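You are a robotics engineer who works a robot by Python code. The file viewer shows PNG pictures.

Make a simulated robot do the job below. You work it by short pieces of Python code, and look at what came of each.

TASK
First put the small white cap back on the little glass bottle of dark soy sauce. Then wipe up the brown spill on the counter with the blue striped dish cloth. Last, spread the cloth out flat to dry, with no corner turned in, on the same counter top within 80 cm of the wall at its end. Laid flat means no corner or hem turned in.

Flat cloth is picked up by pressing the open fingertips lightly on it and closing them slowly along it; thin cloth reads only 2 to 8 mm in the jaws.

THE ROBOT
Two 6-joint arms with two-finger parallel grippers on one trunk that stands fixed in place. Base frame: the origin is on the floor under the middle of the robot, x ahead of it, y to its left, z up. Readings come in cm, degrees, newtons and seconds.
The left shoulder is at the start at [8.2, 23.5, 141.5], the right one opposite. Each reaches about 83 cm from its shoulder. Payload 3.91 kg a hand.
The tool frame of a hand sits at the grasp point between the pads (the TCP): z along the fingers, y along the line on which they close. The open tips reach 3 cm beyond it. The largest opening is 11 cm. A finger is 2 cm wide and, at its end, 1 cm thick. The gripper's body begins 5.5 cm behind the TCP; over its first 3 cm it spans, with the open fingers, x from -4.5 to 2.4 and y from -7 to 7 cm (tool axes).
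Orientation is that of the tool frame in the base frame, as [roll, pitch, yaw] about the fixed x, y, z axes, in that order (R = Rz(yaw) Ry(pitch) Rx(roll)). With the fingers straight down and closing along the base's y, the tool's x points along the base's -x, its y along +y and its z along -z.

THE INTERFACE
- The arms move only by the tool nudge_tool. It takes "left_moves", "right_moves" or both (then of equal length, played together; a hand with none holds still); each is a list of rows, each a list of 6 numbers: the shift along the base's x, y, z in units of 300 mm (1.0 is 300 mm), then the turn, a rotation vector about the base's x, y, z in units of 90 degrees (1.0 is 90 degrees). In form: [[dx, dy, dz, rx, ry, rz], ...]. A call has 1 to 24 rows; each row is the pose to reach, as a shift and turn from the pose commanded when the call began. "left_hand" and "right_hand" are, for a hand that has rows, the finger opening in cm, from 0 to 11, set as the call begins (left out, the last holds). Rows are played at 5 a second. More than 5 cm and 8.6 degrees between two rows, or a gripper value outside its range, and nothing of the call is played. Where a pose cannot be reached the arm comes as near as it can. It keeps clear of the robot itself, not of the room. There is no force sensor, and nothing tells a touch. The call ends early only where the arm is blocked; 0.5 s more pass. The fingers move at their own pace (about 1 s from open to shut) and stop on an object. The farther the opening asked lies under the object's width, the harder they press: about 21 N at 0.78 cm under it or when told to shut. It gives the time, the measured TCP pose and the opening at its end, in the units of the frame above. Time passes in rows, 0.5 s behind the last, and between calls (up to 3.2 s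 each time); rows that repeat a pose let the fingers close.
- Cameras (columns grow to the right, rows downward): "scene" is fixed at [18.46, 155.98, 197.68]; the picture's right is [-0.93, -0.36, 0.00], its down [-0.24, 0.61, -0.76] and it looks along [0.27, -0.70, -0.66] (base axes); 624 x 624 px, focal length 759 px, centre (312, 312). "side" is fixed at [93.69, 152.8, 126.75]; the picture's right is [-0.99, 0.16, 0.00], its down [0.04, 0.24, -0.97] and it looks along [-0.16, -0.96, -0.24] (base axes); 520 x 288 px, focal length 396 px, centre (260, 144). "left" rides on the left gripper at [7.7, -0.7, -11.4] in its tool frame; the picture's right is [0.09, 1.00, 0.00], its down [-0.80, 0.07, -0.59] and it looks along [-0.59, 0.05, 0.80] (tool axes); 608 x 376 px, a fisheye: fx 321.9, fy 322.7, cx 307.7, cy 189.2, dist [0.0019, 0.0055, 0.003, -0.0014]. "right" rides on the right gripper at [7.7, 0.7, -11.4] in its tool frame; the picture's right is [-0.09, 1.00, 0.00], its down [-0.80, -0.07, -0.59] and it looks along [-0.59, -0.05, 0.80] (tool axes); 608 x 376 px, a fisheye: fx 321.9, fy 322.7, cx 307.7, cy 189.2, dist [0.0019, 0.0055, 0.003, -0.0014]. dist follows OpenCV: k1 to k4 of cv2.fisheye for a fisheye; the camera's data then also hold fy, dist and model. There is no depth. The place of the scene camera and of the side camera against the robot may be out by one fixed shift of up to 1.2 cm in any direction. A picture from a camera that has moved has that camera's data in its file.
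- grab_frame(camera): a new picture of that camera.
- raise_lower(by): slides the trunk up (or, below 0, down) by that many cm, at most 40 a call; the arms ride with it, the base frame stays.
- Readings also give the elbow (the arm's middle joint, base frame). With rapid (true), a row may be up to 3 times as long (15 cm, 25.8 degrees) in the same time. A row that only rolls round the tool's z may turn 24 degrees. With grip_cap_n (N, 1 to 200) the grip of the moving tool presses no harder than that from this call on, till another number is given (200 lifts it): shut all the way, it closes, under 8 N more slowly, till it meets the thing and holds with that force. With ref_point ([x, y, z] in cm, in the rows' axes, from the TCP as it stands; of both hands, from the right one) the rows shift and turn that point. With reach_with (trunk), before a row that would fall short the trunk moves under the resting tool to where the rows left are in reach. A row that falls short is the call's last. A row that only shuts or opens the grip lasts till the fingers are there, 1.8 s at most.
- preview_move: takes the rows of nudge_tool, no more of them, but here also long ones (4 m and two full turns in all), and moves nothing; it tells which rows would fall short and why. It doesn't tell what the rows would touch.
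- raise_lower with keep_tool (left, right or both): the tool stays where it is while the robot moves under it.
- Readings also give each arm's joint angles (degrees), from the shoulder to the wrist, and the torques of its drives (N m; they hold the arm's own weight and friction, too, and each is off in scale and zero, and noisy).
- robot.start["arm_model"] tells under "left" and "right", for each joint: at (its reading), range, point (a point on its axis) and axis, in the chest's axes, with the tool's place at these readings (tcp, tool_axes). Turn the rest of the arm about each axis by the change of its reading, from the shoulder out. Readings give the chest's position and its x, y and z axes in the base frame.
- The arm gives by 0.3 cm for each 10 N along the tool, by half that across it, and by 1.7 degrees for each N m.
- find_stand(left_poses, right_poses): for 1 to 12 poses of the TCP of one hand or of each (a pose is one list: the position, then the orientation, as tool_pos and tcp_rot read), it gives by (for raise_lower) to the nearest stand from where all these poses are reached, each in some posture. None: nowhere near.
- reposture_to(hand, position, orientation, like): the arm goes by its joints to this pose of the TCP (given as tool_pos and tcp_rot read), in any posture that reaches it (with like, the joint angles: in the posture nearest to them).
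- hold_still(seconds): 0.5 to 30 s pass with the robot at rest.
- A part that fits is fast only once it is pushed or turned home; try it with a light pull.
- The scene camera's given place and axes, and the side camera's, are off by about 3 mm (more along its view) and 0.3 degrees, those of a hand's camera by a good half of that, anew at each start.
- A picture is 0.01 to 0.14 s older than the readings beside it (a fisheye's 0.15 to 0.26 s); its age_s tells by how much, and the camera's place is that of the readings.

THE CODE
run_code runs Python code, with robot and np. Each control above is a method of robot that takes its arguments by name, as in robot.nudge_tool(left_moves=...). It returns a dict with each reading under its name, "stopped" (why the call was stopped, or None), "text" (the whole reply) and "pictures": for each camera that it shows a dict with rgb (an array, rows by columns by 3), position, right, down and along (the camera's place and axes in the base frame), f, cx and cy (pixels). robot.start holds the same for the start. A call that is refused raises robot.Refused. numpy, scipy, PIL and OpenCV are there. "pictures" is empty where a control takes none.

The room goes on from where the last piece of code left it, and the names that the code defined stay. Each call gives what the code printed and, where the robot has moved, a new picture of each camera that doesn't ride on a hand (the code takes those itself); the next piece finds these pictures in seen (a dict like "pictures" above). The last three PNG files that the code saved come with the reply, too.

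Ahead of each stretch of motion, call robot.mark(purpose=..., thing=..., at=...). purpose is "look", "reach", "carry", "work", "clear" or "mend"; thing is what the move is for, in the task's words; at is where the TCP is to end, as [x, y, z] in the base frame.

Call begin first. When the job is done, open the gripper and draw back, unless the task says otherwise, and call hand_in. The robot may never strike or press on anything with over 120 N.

Request:
begin()

```text
The code runs in /workdir/runs/start0.
clock: 0.0
left_tool_pos: [39.15, 45.53, 117.2]
left_tcp_rot: [179.9, -0.2, -180.0]
left_opening: 11.01
left_joint angles: [7.1, 69.4, 0.0, 116.0, 74.2, -105.0, 26.8]
left_joint torques: [4.92, 10.13, 1.31, 1.85, 0.29, -0.06, 0.18]
left_elbow: [12.67, 56.25, 129.59]
right_tool_pos: [59.8, 5.2, 116.44]
right_tcp_rot: [179.9, -0.1, 179.9]
right_opening: 10.99
right_joint angles: [59.2, -19.9, 0.0, 59.8, -4.7, -116.0, 27.0]
right_joint torques: [17.88, -1.15, 0.1, 5.61, 0.14, 0.0, 0.07]
right_elbow: [35.69, -7.26, 124.62]
trunk travel left (down, up): [-91.0, 3.0]
chest position: [0.59, 0.33, 141.44]
chest axes: [[1.0, 0.0004, -0.0039], [-0.0004, 1.0, -0.0027], [0.0039, 0.0027, 1.0]]
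at 0 s; pictures: scene, side
```

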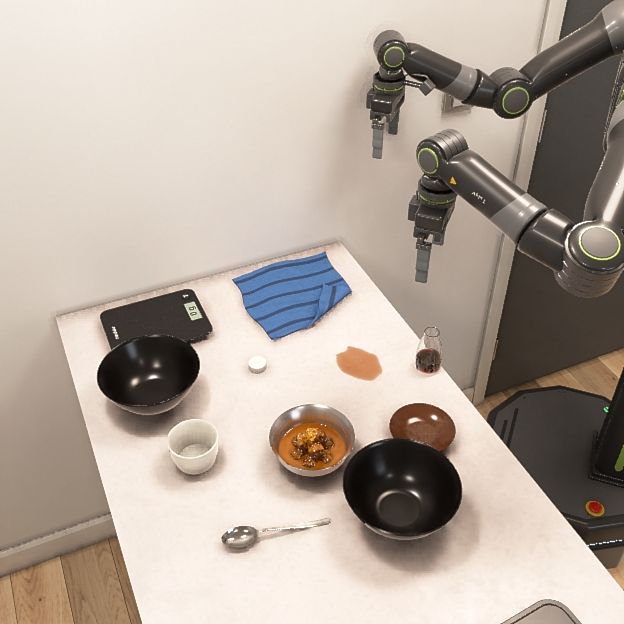

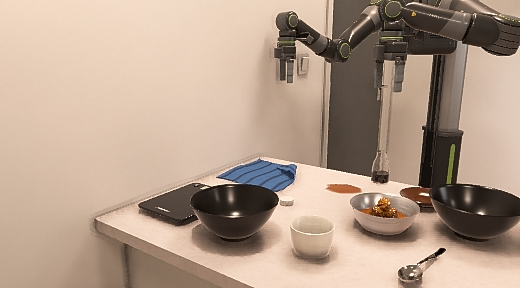

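```python
from PIL import Image
import cv2, json
print(robot.start.keys())
print(robot.start['arm_model'])
P={}
for c in ['scene','side','left','right']:
    r=robot.grab_frame(camera=c)
    p=r['pictures'][c]; P[c]=p
    print(c,{k:v for k,v in p.items() if k!='rgb'})
    Image.fromarray(p['rgb']).save(f'{c}0.png')
Image.fromarray(P['scene']['rgb'][220:480,200:480]).resize((1120,1040),Image.LANCZOS).save('z.png')
```

```text
dict_keys(['stopped', 'text', 'clock', 'left_tool_pos', 'left_tcp_rot', 'left_opening', 'left_joint angles', 'left_joint torques', 'left_elbow', 'right_tool_pos', 'right_tcp_rot', 'right_opening', 'right_joint angles', 'right_joint torques', 'right_elbow', 'trunk travel left (down, up)', 'chest position', 'chest axes', 'pictures', 'arm_model'])
{'left': {'at': [7.06, 69.4, 0.0, 116.0, 74.19, -104.96, 26.84], 'range': [[-66.0, 170.0], [-23.0, 147.0], [0.0, 0.0], [2.0, 144.0], [-164.0, 164.0], [-115.0, 115.0], [-172.0, 172.0]], 'point': [[7.45, 16.11, 0.09], [7.66, 23.11, 0.13], [8.41, 32.94, -3.5], [12.15, 55.8, -11.7], [21.13, 53.4, -9.78], [38.1, 44.76, -4.63], [38.13, 44.79, -10.13]], 'axis': [[0.001, -0.9682, -0.2501], [0.992, -0.0307, 0.1228], [0.0, 0.0, 0.0], [0.1043, -0.3509, -0.9306], [-0.8602, 0.4378, -0.2615], [-0.4519, -0.892, -0.007], [-0.0063, -0.0046, 1.0]], 'slides': [False, False, False, False, False, False, False], 'tcp': [38.22, 44.85, -23.63], 'tool_axes': [[-1.0, 0.0005, -0.0063], [0.0005, 1.0, 0.0047], [0.0063, 0.0046, -1.0]]}, 'right': {'at': [59.19, -19.88, 0.0, 59.76, -4.66, -116.05, 27.01], 'range': [[-66.0, 170.0], [-23.0, 147.0], [0.0, 0.0], [2.0, 144.0], [-164.0, 164.0], [-115.0, 115.0], [-172.0, 172.0]], 'point': [[7.45, -16.89, 0.0], [8.93, -23.68, 0.81], [16.41, -19.05, -4.92], [34.89, -7.81, -16.61], [43.02, -3.51, -14.26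], [58.76, 4.45, -5.45], [58.8, 4.48, -10.95]], 'axis': [[-0.001, -0.9696, 0.2447], [-0.5089, -0.2102, -0.8348], [0.0, 0.0, 0.0], [0.4831, -0.8723, -0.0748], [0.7985, 0.4039, 0.4464], [0.4523, -0.8918, -0.0021], [0.0062, 0.0056, -1.0]], 'slides': [False, False, False, False, False, False, False], 'tcp': [58.88, 4.56, -24.45], 'tool_axes': [[-1.0, 0.002, -0.0062], [0.0019, 1.0, 0.0056], [0.0062, 0.0056, -1.0]]}}
scene {'position': array([ 18.46, 155.98, 197.68]), 'right': array([-0.9318, -0.363 ,  0.    ]), 'down': array([-0.238 ,  0.6107, -0.7552]), 'along': array([ 0.2742, -0.7037, -0.6555]), 'f': 759.3, 'cx': 312.0, 'cy': 312.0, 'age_s': 0.093}
side {'position': array([ 93.69, 152.8 , 126.75]), 'right': array([-0.9868,  0.1618,  0.    ]), 'down': array([ 0.0389,  0.2375, -0.9706]), 'along': array([-0.157 , -0.9578, -0.2407]), 'f': 395.6, 'cx': 260.0, 'cy': 144.0, 'age_s': 0.08}
left {'position': array([ 31.48,  44.79, 128.74]), 'right': array([-0.0877,  0.9961, -0.0012]), 'down': array([0.8023, 0.0713, 0.5927]), 'along': array([ 0.5905,  0.051 , -0.8054]), 'f': 321.9, 'cx': 307.7, 'cy': 189.2, 'fy': 322.7, 'dist': array([ 0.0019,  0.0055,  0.003 , -0.0014]), 'model': 'fisheye', 'age_s': 0.246}
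right {'position': array([ 52.21,   6.07, 128.  ]), 'right': array([0.0888, 0.9961, 0.0011]), 'down': array([ 0.802 , -0.0722,  0.593 ]), 'along': array([ 0.5907, -0.0517, -0.8052]), 'f': 321.9, 'cx': 307.7, 'cy': 189.2, 'fy': 322.7, 'dist': array([ 0.0019,  0.0055,  0.003 , -0.0014]), 'model': 'fisheye', 'age_s': 0.221}
at 0 s; pictures: left0.png, right0.png, z.png
```

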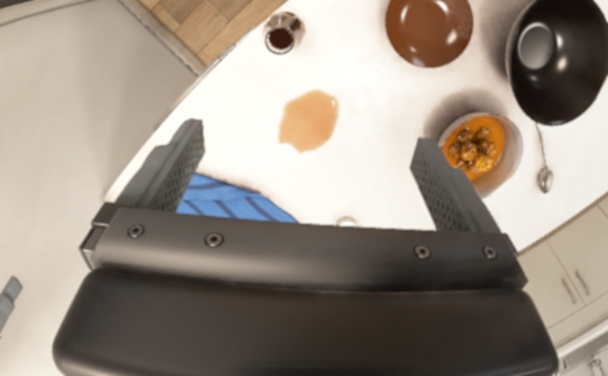

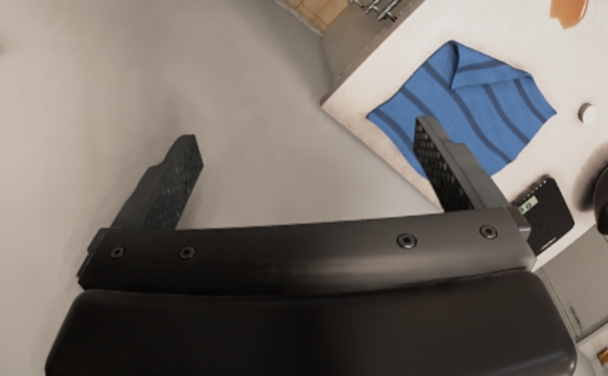

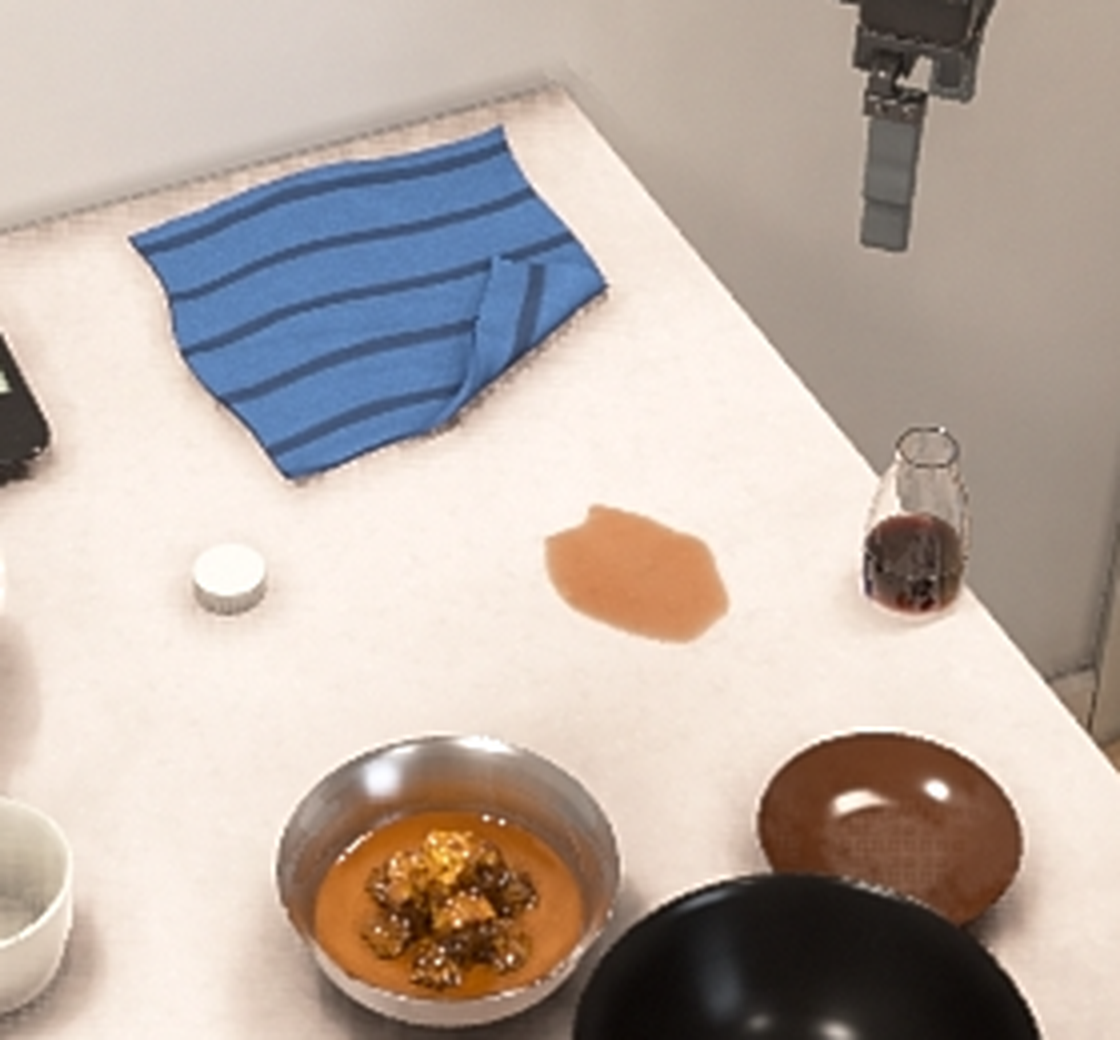

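```python
def ray(p,u,v):
    if p.get('model')=='fisheye':
        K=np.array([[p['f'],0,p['cx']],[0,p['fy'],p['cy']],[0,0,1.]])
        x=(u-p['cx'])/p['f']; y=(v-p['cy'])/p['fy']; td=np.hypot(x,y); k=p['dist']; t=td
        for _ in range(20):
            t=td/(1+k[0]*t**2+k[1]*t**4+k[2]*t**6+k[3]*t**8)
        s=np.sin(t)/max(td,1e-9); d=x*s*p['right']+y*s*p['down']+np.cos(t)*p['along']
    else:
        d=(u-p['cx'])/p['f']*p['right']+(v-p['cy'])/p['f']*p['down']+p['along']
    return np.array(p['position'],float), d/np.linalg.norm(d)
def proj(p,X):
    X=np.asarray(X,float)-p['position']; x,y,z=X@p['right'],X@p['down'],X@p['along']
    if p.get('model')=='fisheye':
        r=np.hypot(x,y); t=np.arctan2(r,z); k=p['dist']; td=t*(1+k[0]*t**2+k[1]*t**4+k[2]*t**6+k[3]*t**8)
        return np.stack([p['cx']+p['f']*td*x/np.maximum(r,1e-9), p['cy']+p['fy']*td*y/np.maximum(r,1e-9)],-1)
    return np.stack([p['cx']+p['f']*x/z,p['cy']+p['f']*y/z],-1)
def onz(p,u,v,z):
    o,d=ray(p,u,v); return o+d*(z-o[2])/d[2]
def tri(*obs):
    A=np.zeros((3,3));b=np.zeros(3);R=[]
    for p,u,v in obs:
        o,d=ray(p,u,v);M=np.eye(3)-np.outer(d,d);A+=M;b+=M@o;R.append((o,M))
    X=np.linalg.solve(A,b)
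    return X.round(2),[round(float(np.linalg.norm(M@(X-o))),2) for o,M in R]
from PIL import ImageDraw
def zoom(p,box,s,name,pts=None,grid=10):
    rgb=p['rgb'] if isinstance(p,dict) else p
    x0,y0,x1,y1=box
    im=Image.fromarray(rgb[y0:y1,x0:x1]).resize(((x1-x0)*s,(y1-y0)*s),Image.BICUBIC)
    d=ImageDraw.Draw(im)
    if grid:
        for x in range((x0+grid-1)//grid*grid,x1,grid):
            X=(x-x0+.5)*s; d.line([X,0,X,6],fill='red'); d.text((X+2,6),str(x),fill='red')
        for y in range((y0+grid-1)//grid*grid,y1,grid):
            Y=(y-y0+.5)*s; d.line([0,Y,6,Y],fill='red'); d.text((8,Y-4),str(y),fill='red')
    if pts is not None:
        for q in np.atleast_2d(pts):
            X=(q[0]-x0+.5)*s;Y=(q[1]-y0+.5)*s; d.ellipse([X-1.5,Y-1.5,X+1.5,Y+1.5],fill=(0,255,0))
    im.save(name)
zoom(P['side'],(200,130,420,230),6,'a.png')
zoom(P['left'],(230,0,400,240),5,'b.png')
zoom(P['right'],(300,0,608,260),4,'c.png',grid=20)
```

```text
at 0 s; pictures: a.png, b.png, c.png
```

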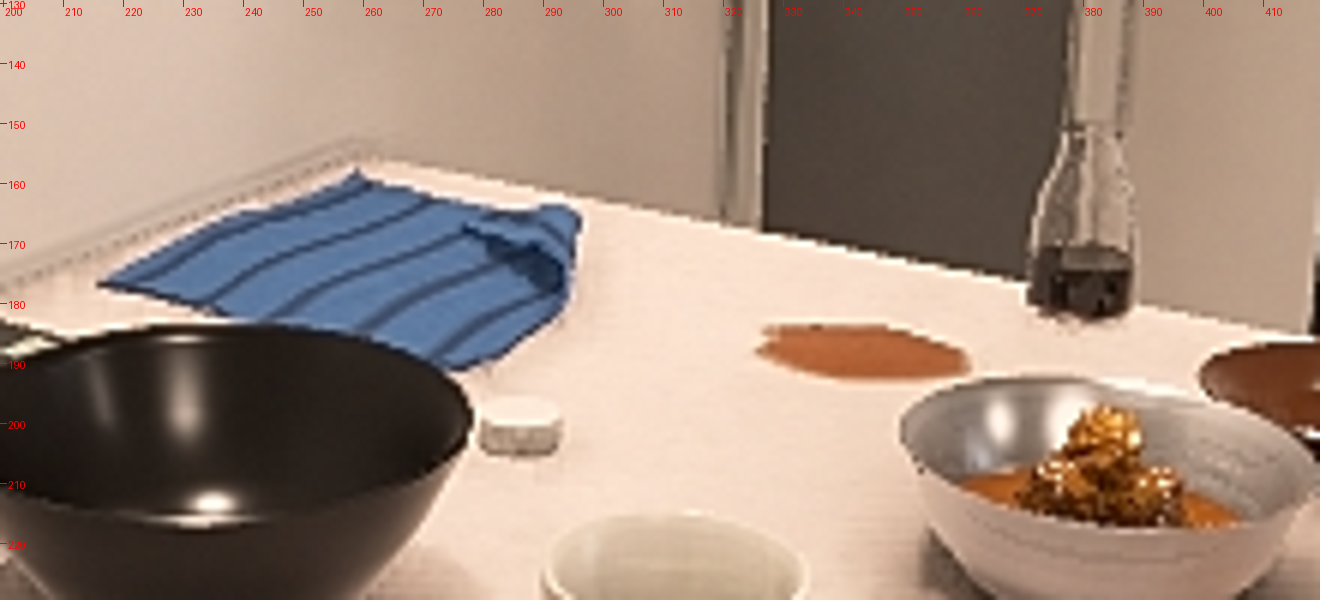

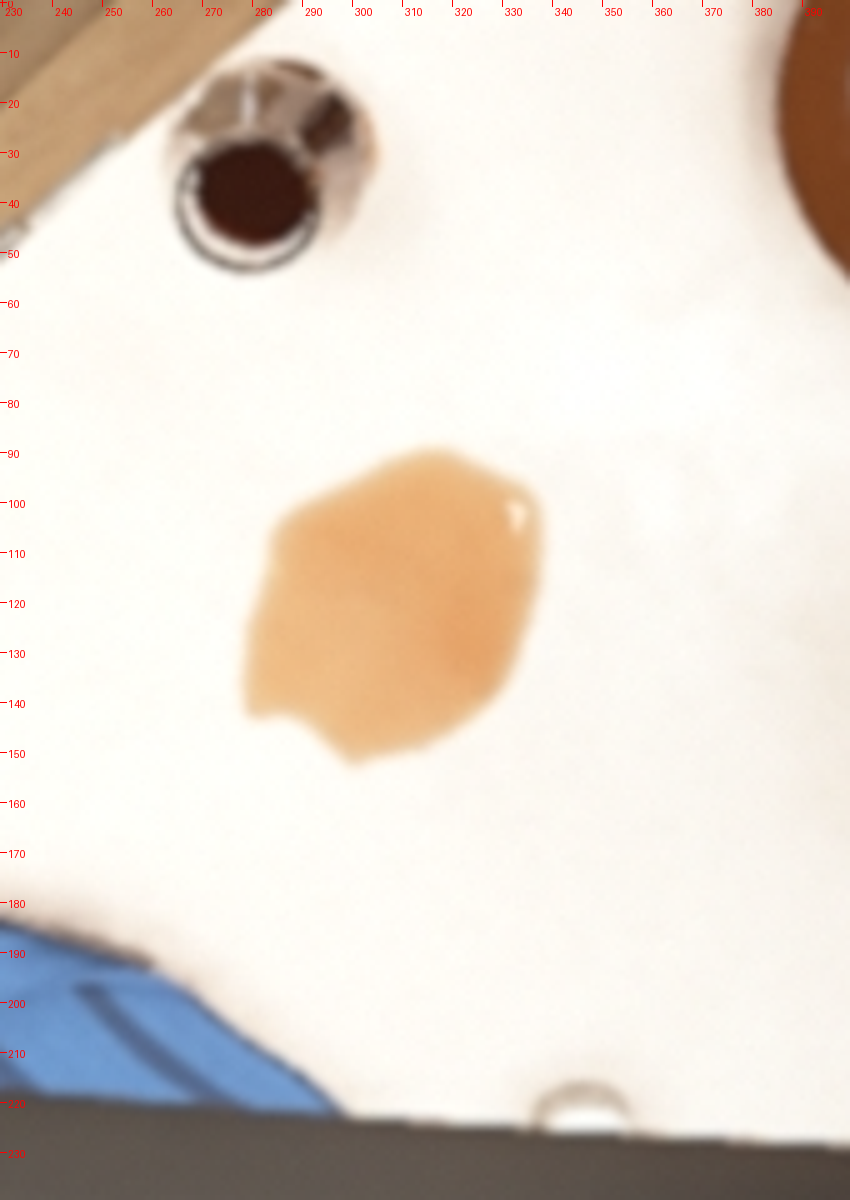

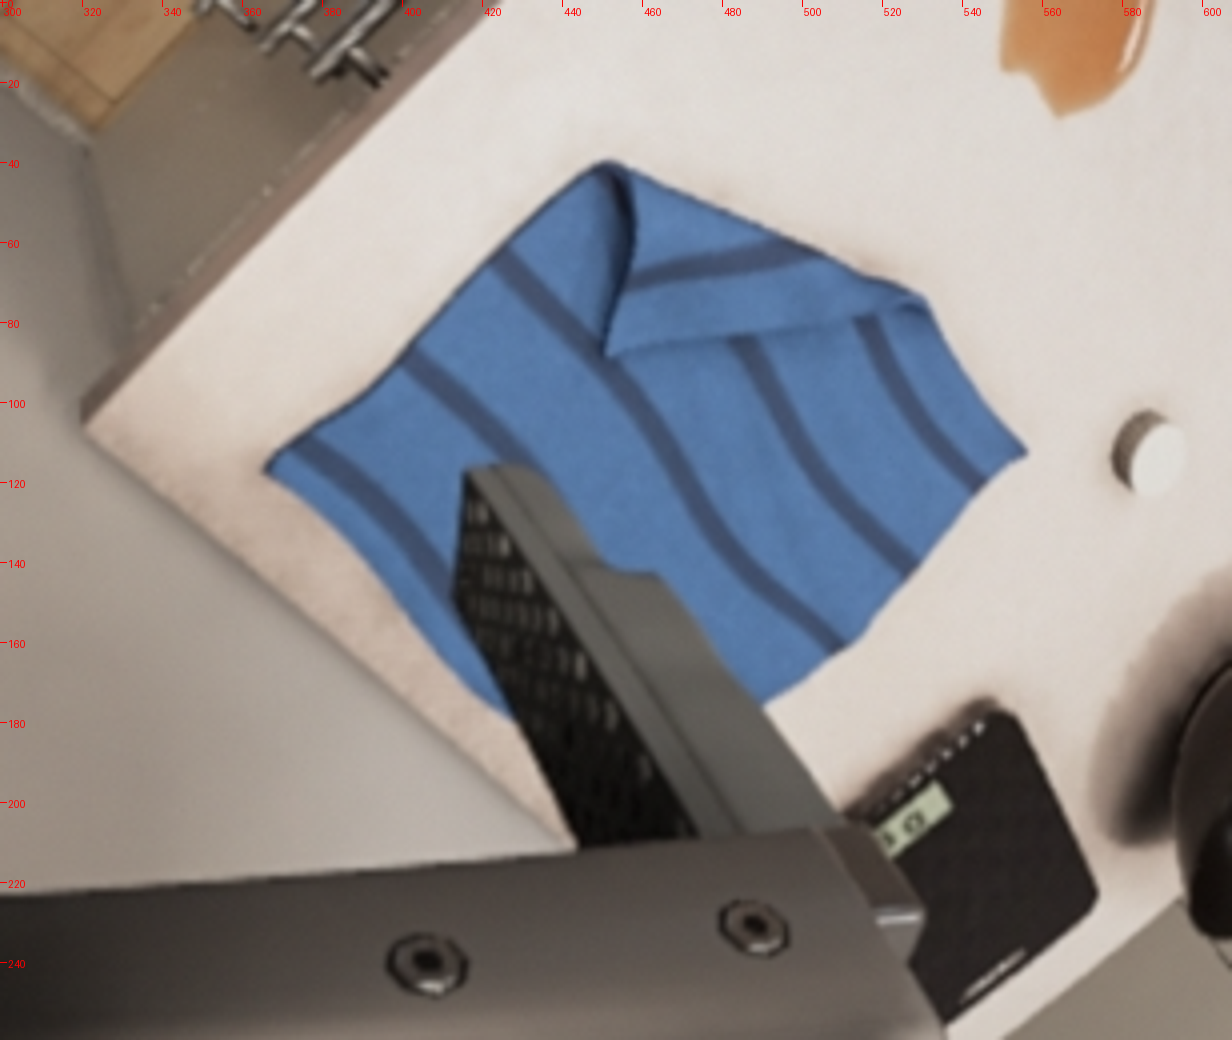

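```python
S,D,L,R=P['scene'],P['side'],P['left'],P['right']
def sz(x,y): return 200+x/4-.5, 220+y/4-.5
print('spill tip1',tri((S,*sz(594,505)),(L,279,142),(R,550,17)))
print('spill tip2',tri((S,*sz(546,541)),(L,300,152),(R,564,28.5)))
print('cloth A',tri((S,*sz(502,126)),(D,259,158),(R,365,116.5)))
print('cloth A',tri((S,*sz(502,126)),(R,365,116.5)))
print('cloth B',tri((S,*sz(130,238)),(D,215.5,177)))
print('cloth C',tri((S,*sz(293,480)),(R,556,112.5)))
print('cloth fold corner',tri((S,*sz(495,257)),(R,451,88.5),(D,276.5,167.5)))
print('cloth fold 1',tri((S,*sz(607,287)),(R,451,40)))
print('counter corner',tri((S,*sz(560,82)),(R,320,106)))
print('cap top',tri((S,*sz(229,571)),(D,286.3,198.3),(R,588.5,114)))
print('bottle top',tri((S,*sz(927,447)),(D,381.5,150.5),(L,279,40.5)))
print('bottle top',tri((S,*sz(927,447)),(L,279,40.5)))
zoom(S,(400,315,460,385),14,'a.png',grid=5)
zoom(S,(235,345,280,385),20,'b.png',grid=5)
zoom(D,(360,140,400,190),20,'c.png',grid=5)
```

```text
spill tip1 (array([54.74, 42.45, 85.07]), [0.4, 0.19, 0.23])
spill tip2 (array([56.22, 45.84, 84.99]), [0.4, 0.26, 0.17])
cloth A (array([70.96, 12.72, 85.86]), [0.42, 0.34, 0.1])
cloth A (array([71.  , 12.7 , 85.47]), [0.2, 0.2])
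cloth B (array([87.95, 30.72, 85.35]), [0.41, 0.41])
cloth C (array([70.39, 47.08, 85.65]), [0.42, 0.42])
cloth fold corner (array([66.85, 25.38, 85.99]), [0.43, 0.19, 0.26])
cloth fold 1 (array([59.83, 25.12, 85.31]), [0.2, 0.2])
counter corner (array([69.3 ,  6.35, 84.93]), [0.05, 0.05])
cap top (array([70.32, 55.16, 86.5 ]), [0.46, 0.33, 0.17])
bottle top (array([37.36, 42.36, 95.18]), [0.44, 0.27, 0.21])
bottle top (array([37.33, 42.32, 94.84]), [0.3, 0.3])
at 0 s; pictures: a.png, b.png, c.png
```

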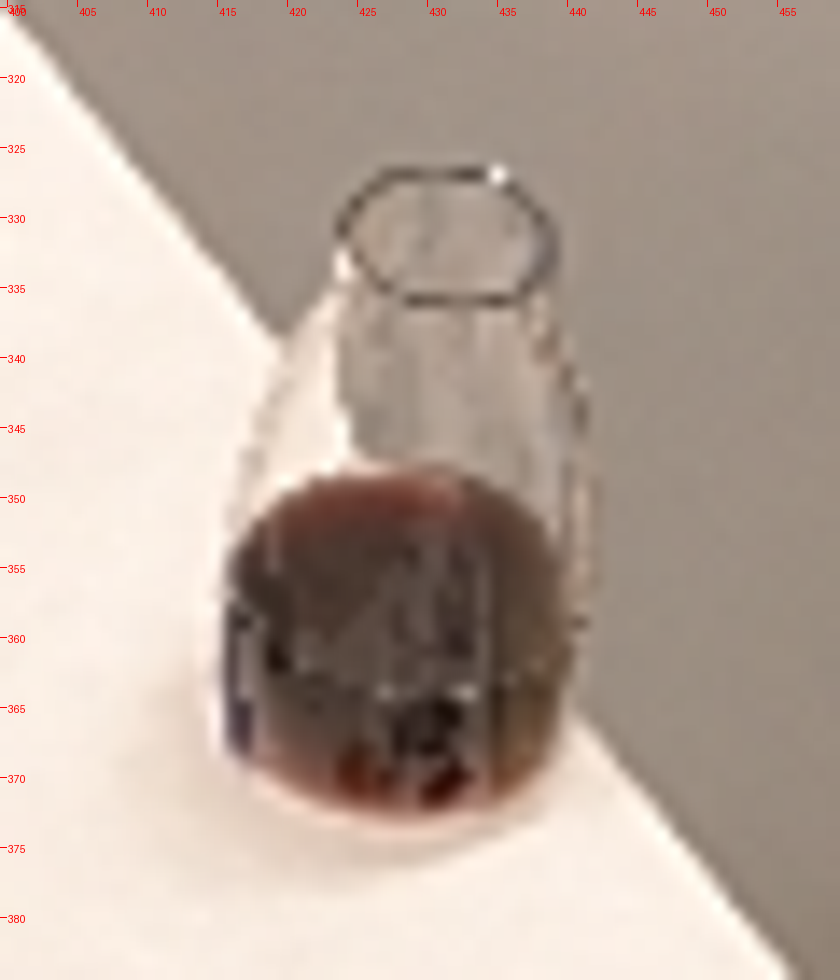

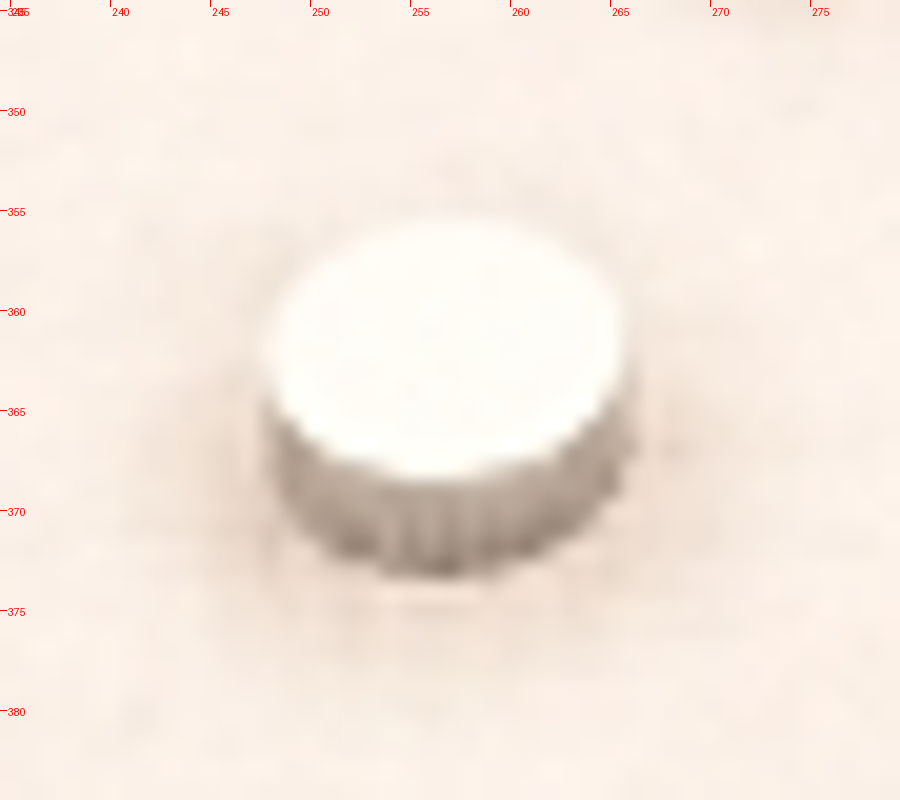

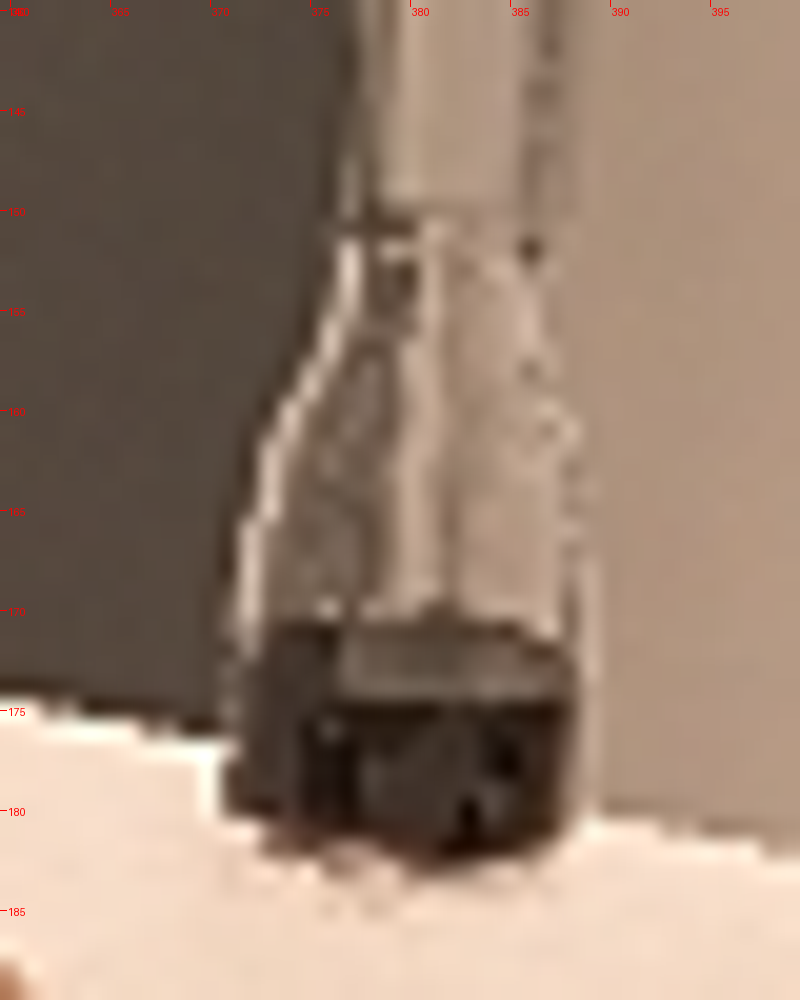

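```python
def topview(p,xr,yr,z=85,s=10,name='top.png',pts=None,grid=5):
    # image: right = -y, up = +x
    xs=np.arange(xr[1],xr[0],-1/s); ys=np.arange(yr[1],yr[0],-1/s)
    X,Y=np.meshgrid(xs,ys,indexing='ij')
    uv=proj(p,np.stack([X,Y,np.full_like(X,z)],-1)).astype(np.float32)
    im=cv2.remap(p['rgb'],uv[...,0],uv[...,1],cv2.INTER_CUBIC)
    I=Image.fromarray(im); d=ImageDraw.Draw(I)
    for x in range(int(np.ceil(xr[0]/grid)*grid),int(xr[1])+1,grid):
        r=(xr[1]-x)*s; d.text((2,r-5),str(x),fill='red')
        for y in range(int(np.ceil(yr[0]/grid)*grid),int(yr[1])+1,grid):
            c=(yr[1]-y)*s; d.line([c-2,r,c+2,r],fill='red'); d.line([c,r-2,c,r+2],fill='red')
    for y in range(int(np.ceil(yr[0]/grid)*grid),int(yr[1])+1,grid):
        d.text(((yr[1]-y)*s-5,2),str(y),fill='red')
    if pts is not None:
        for q in pts:
            c=(yr[1]-q[1])*s; r=(xr[1]-q[0])*s; d.ellipse([c-3,r-3,c+3,r+3],fill=(0,255,0))
    if name: I.save(name)
    return im
topview(S,(0,125),(0,120),name='a.png',s=9)
topview(L,(20,80),(15,85),name='b.png',s=12)
topview(R,(45,105),(0,65),name='c.png',s=14);
```

```text
at 0 s; pictures: a.png, b.png, c.png
```

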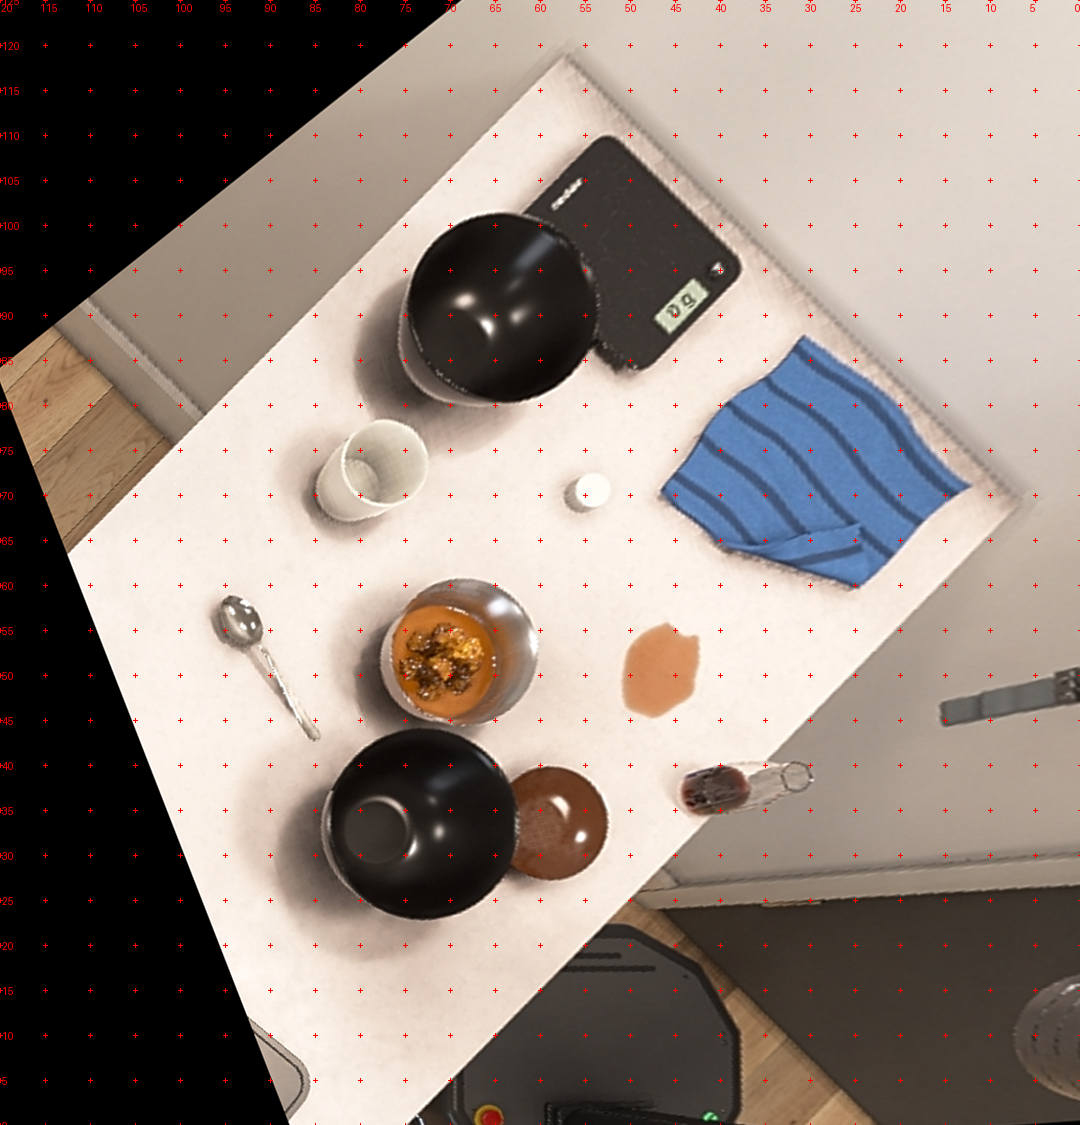

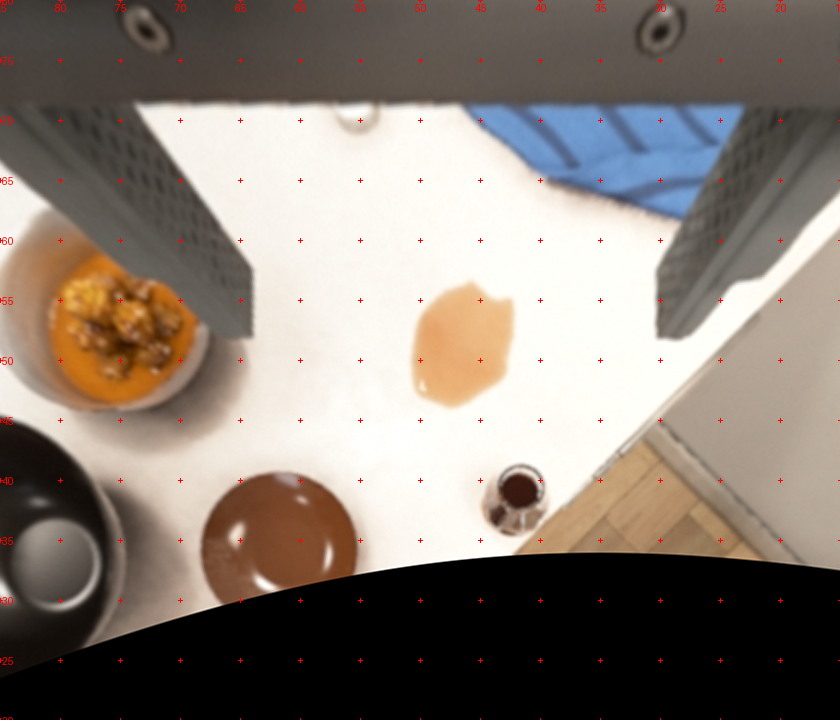

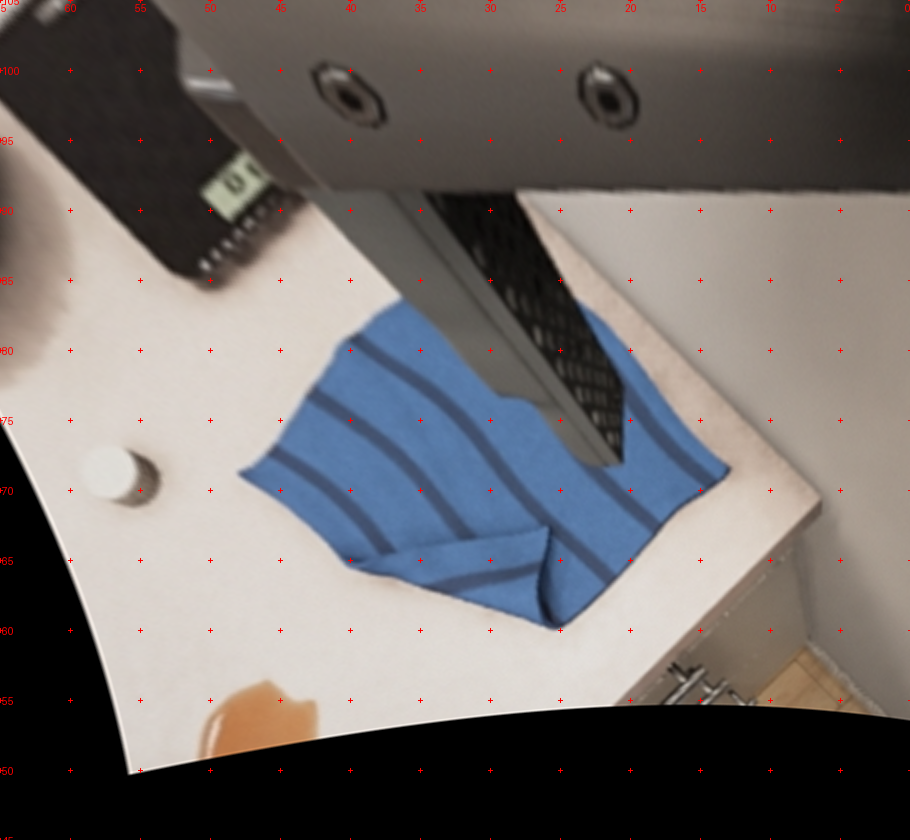

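```python
from scipy.spatial.transform import Rotation as Ro
from scipy.optimize import least_squares
AM=robot.start['arm_model']
CH0=np.array(robot.start['chest position']); CA=np.array(robot.start['chest axes']).T
def rodr(a,t):
    K=np.array([[0,-a[2],a[1]],[a[2],0,-a[0]],[-a[1],a[0],0]]); return np.eye(3)+np.sin(t)*K+(1-np.cos(t))*K@K
MM={h:dict(at=np.array(AM[h]['at']),pt=np.array(AM[h]['point']),ax=np.array([np.array(a)/max(np.linalg.norm(a),1e-9) for a in AM[h]['axis']]),tcp=np.array(AM[h]['tcp']),T=np.array(AM[h]['tool_axes']).T,rg=np.array(AM[h]['range'])) for h in AM}
def fk(h,q,cz=141.44,full=False):
    m=MM[h]; Rm=np.eye(3); t=np.zeros(3); pts=[]
    for i in range(7):
        pts.append(Rm@m['pt'][i]+t)
        if i==2: continue
        Ri=rodr(m['ax'][i],np.radians(q[i]-m['at'][i])); ti=m['pt'][i]-Ri@m['pt'][i]
        t=Rm@ti+t; Rm=Rm@Ri
    c=np.array([CH0[0],CH0[1],cz])
    p=CA@(Rm@m['tcp']+t)+c; T=CA@Rm@m['T']
    if full: return p,T,np.array([CA@x+c for x in pts])
    return p,T
IDX=[0,1,3,4,5,6]
def ik(h,p,T,cz,q0=None):
    m=MM[h]; q0=np.array(m['at'] if q0 is None else q0,float)
    lo=m['rg'][IDX,0];hi=m['rg'][IDX,1]
    def f(x):
        q=np.zeros(7);q[IDX]=x; pp,TT=fk(h,q,cz)
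        return np.r_[pp-p,Ro.from_matrix(TT@T.T).as_rotvec()*20]
    r=least_squares(f,np.clip(q0[IDX],lo+.01,hi-.01),bounds=(lo,hi),max_nfev=60)
    q=np.zeros(7);q[IDX]=r.x
    return q,np.linalg.norm(r.fun)
def ikm(h,p,T,cz,n=8):
    out=[];rg=MM[h]['rg'];rs=np.random.RandomState(0)
    for i in range(n):
        q,e=ik(h,p,T,cz,None if i==0 else rs.uniform(rg[:,0],rg[:,1]))
        if e<.05 and not any(np.abs(q-o).max()<2 for o in out): out.append(q)
    return out
def toolR(az,tilt,roll=0):
    # fingers lean 'tilt' from straight down toward azimuth az; roll about the tool's z
    return (Ro.from_euler('z',az,degrees=True)*Ro.from_euler('y',-tilt,degrees=True)*Ro.from_matrix(np.diag([-1.,1,-1]))*Ro.from_euler('z',roll,degrees=True)).as_matrix()
def eul(T): return Ro.from_matrix(T).as_euler('xyz',degrees=True)
np.set_printoptions(precision=2,suppress=True,linewidth=160)
for h in ['left','right']: print(fk(h,MM[h]['at'],full=True))
print(toolR(0,30)[:,2])
for az in [45,70,90,110]:
  for tilt in [60,90]:
    print(az,tilt,robot.find_stand(right_poses=[[37.3,42.3,88,*eul(toolR(az,tilt))]])['text'][:200])
for tilt in [0,10,20,25,30,35,40]:
    print('cap',tilt,robot.find_stand(left_poses=[[70.3,55.2,88,*eul(toolR(27,tilt))]])['text'][:200])
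```

```text
(array([ 38.7 ,  45.13, 117.54]), array([[-1.,  0.,  0.],
       [ 0.,  1.,  0.],
       [-0.,  0., -1.]]), array([[  8.03,  16.44, 141.46],
       [  8.24,  23.44, 141.48],
       [  8.97,  33.26, 137.82],
       [ 12.67,  56.1 , 129.54],
       [ 21.66,  53.71, 131.43],
       [ 38.65,  45.09, 136.54],
       [ 38.66,  45.11, 131.04]]))
(array([ 59.37,   4.85, 116.75]), array([[-1.,  0.,  0.],
       [ 0.,  1.,  0.],
       [-0.,  0., -1.]]), array([[  8.05, -16.56, 141.46],
       [  9.53, -23.34, 142.28],
       [ 16.99, -18.73, 136.51],
       [ 35.42,  -7.51, 124.72],
       [ 43.56,  -3.2 , 127.02],
       [ 59.33,   4.79, 135.75],
       [ 59.35,   4.8 , 130.25]]))
[ 0.5   0.   -0.87]
45 60 by: None
solution.py:74: UserWarning: Gimbal lock detected. Setting third angle to zero since it is not possible to uniquely determine all angles.
45 90 by: None
70 60 by: None
70 90 by: None
90 60 by: None
90 90 by: None
110 60 by: None
110 90 by: None
cap 0 by: None
cap 10 by: None
cap 20 by: None
cap 25 by: None
cap 30 by: -30.0
cap 35 by: -30.0
cap 40 by: -40.0
at 0 s; pictures: scene, side
```

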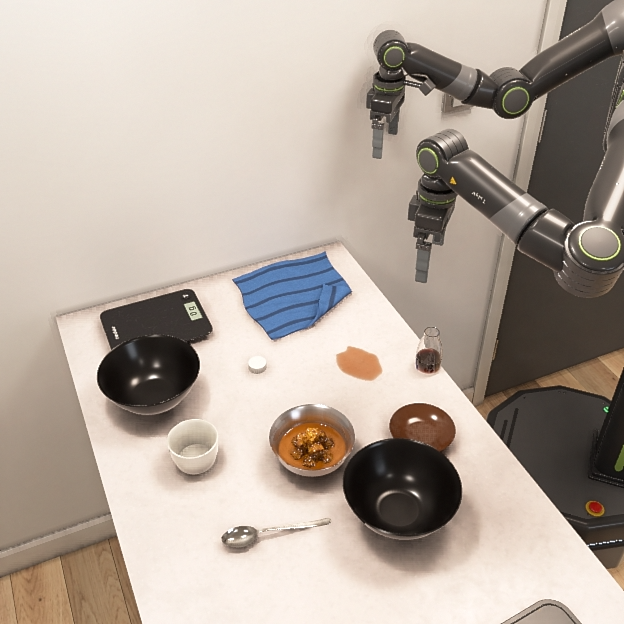

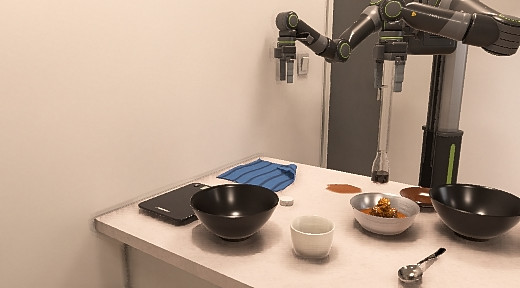

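```python
zoom(S,(360,0,624,260),4,'a.png',grid=20)
zoom(D,(260,0,520,200),5,'b.png',grid=20)
zoom(S,(420,300,624,624),4,'c.png',grid=20)
import warnings; warnings.filterwarnings('ignore')
# right hand vertical: largest y for x, rel z
for dz in [-45,-35,-25]:
    row=[]
    for x in [30,35,40,45,50]:
        best=None;q0=None
        for y in np.arange(-20,14,2):
            q,e=ik('right',np.array([x,y,141.44+dz]),toolR(0,0),141.44,q0)
            if e<.05: best=y;q0=q
        row.append(best)
    print('vert',dz,row)
```

```text
vert -45 [np.int64(-18), np.int64(-16), np.int64(-12), np.int64(-8), np.int64(-4)]
vert -35 [None, None, None, None, None]
vert -25 [None, None, None, None, None]
at 0 s; pictures: a.png, b.png, c.png
```

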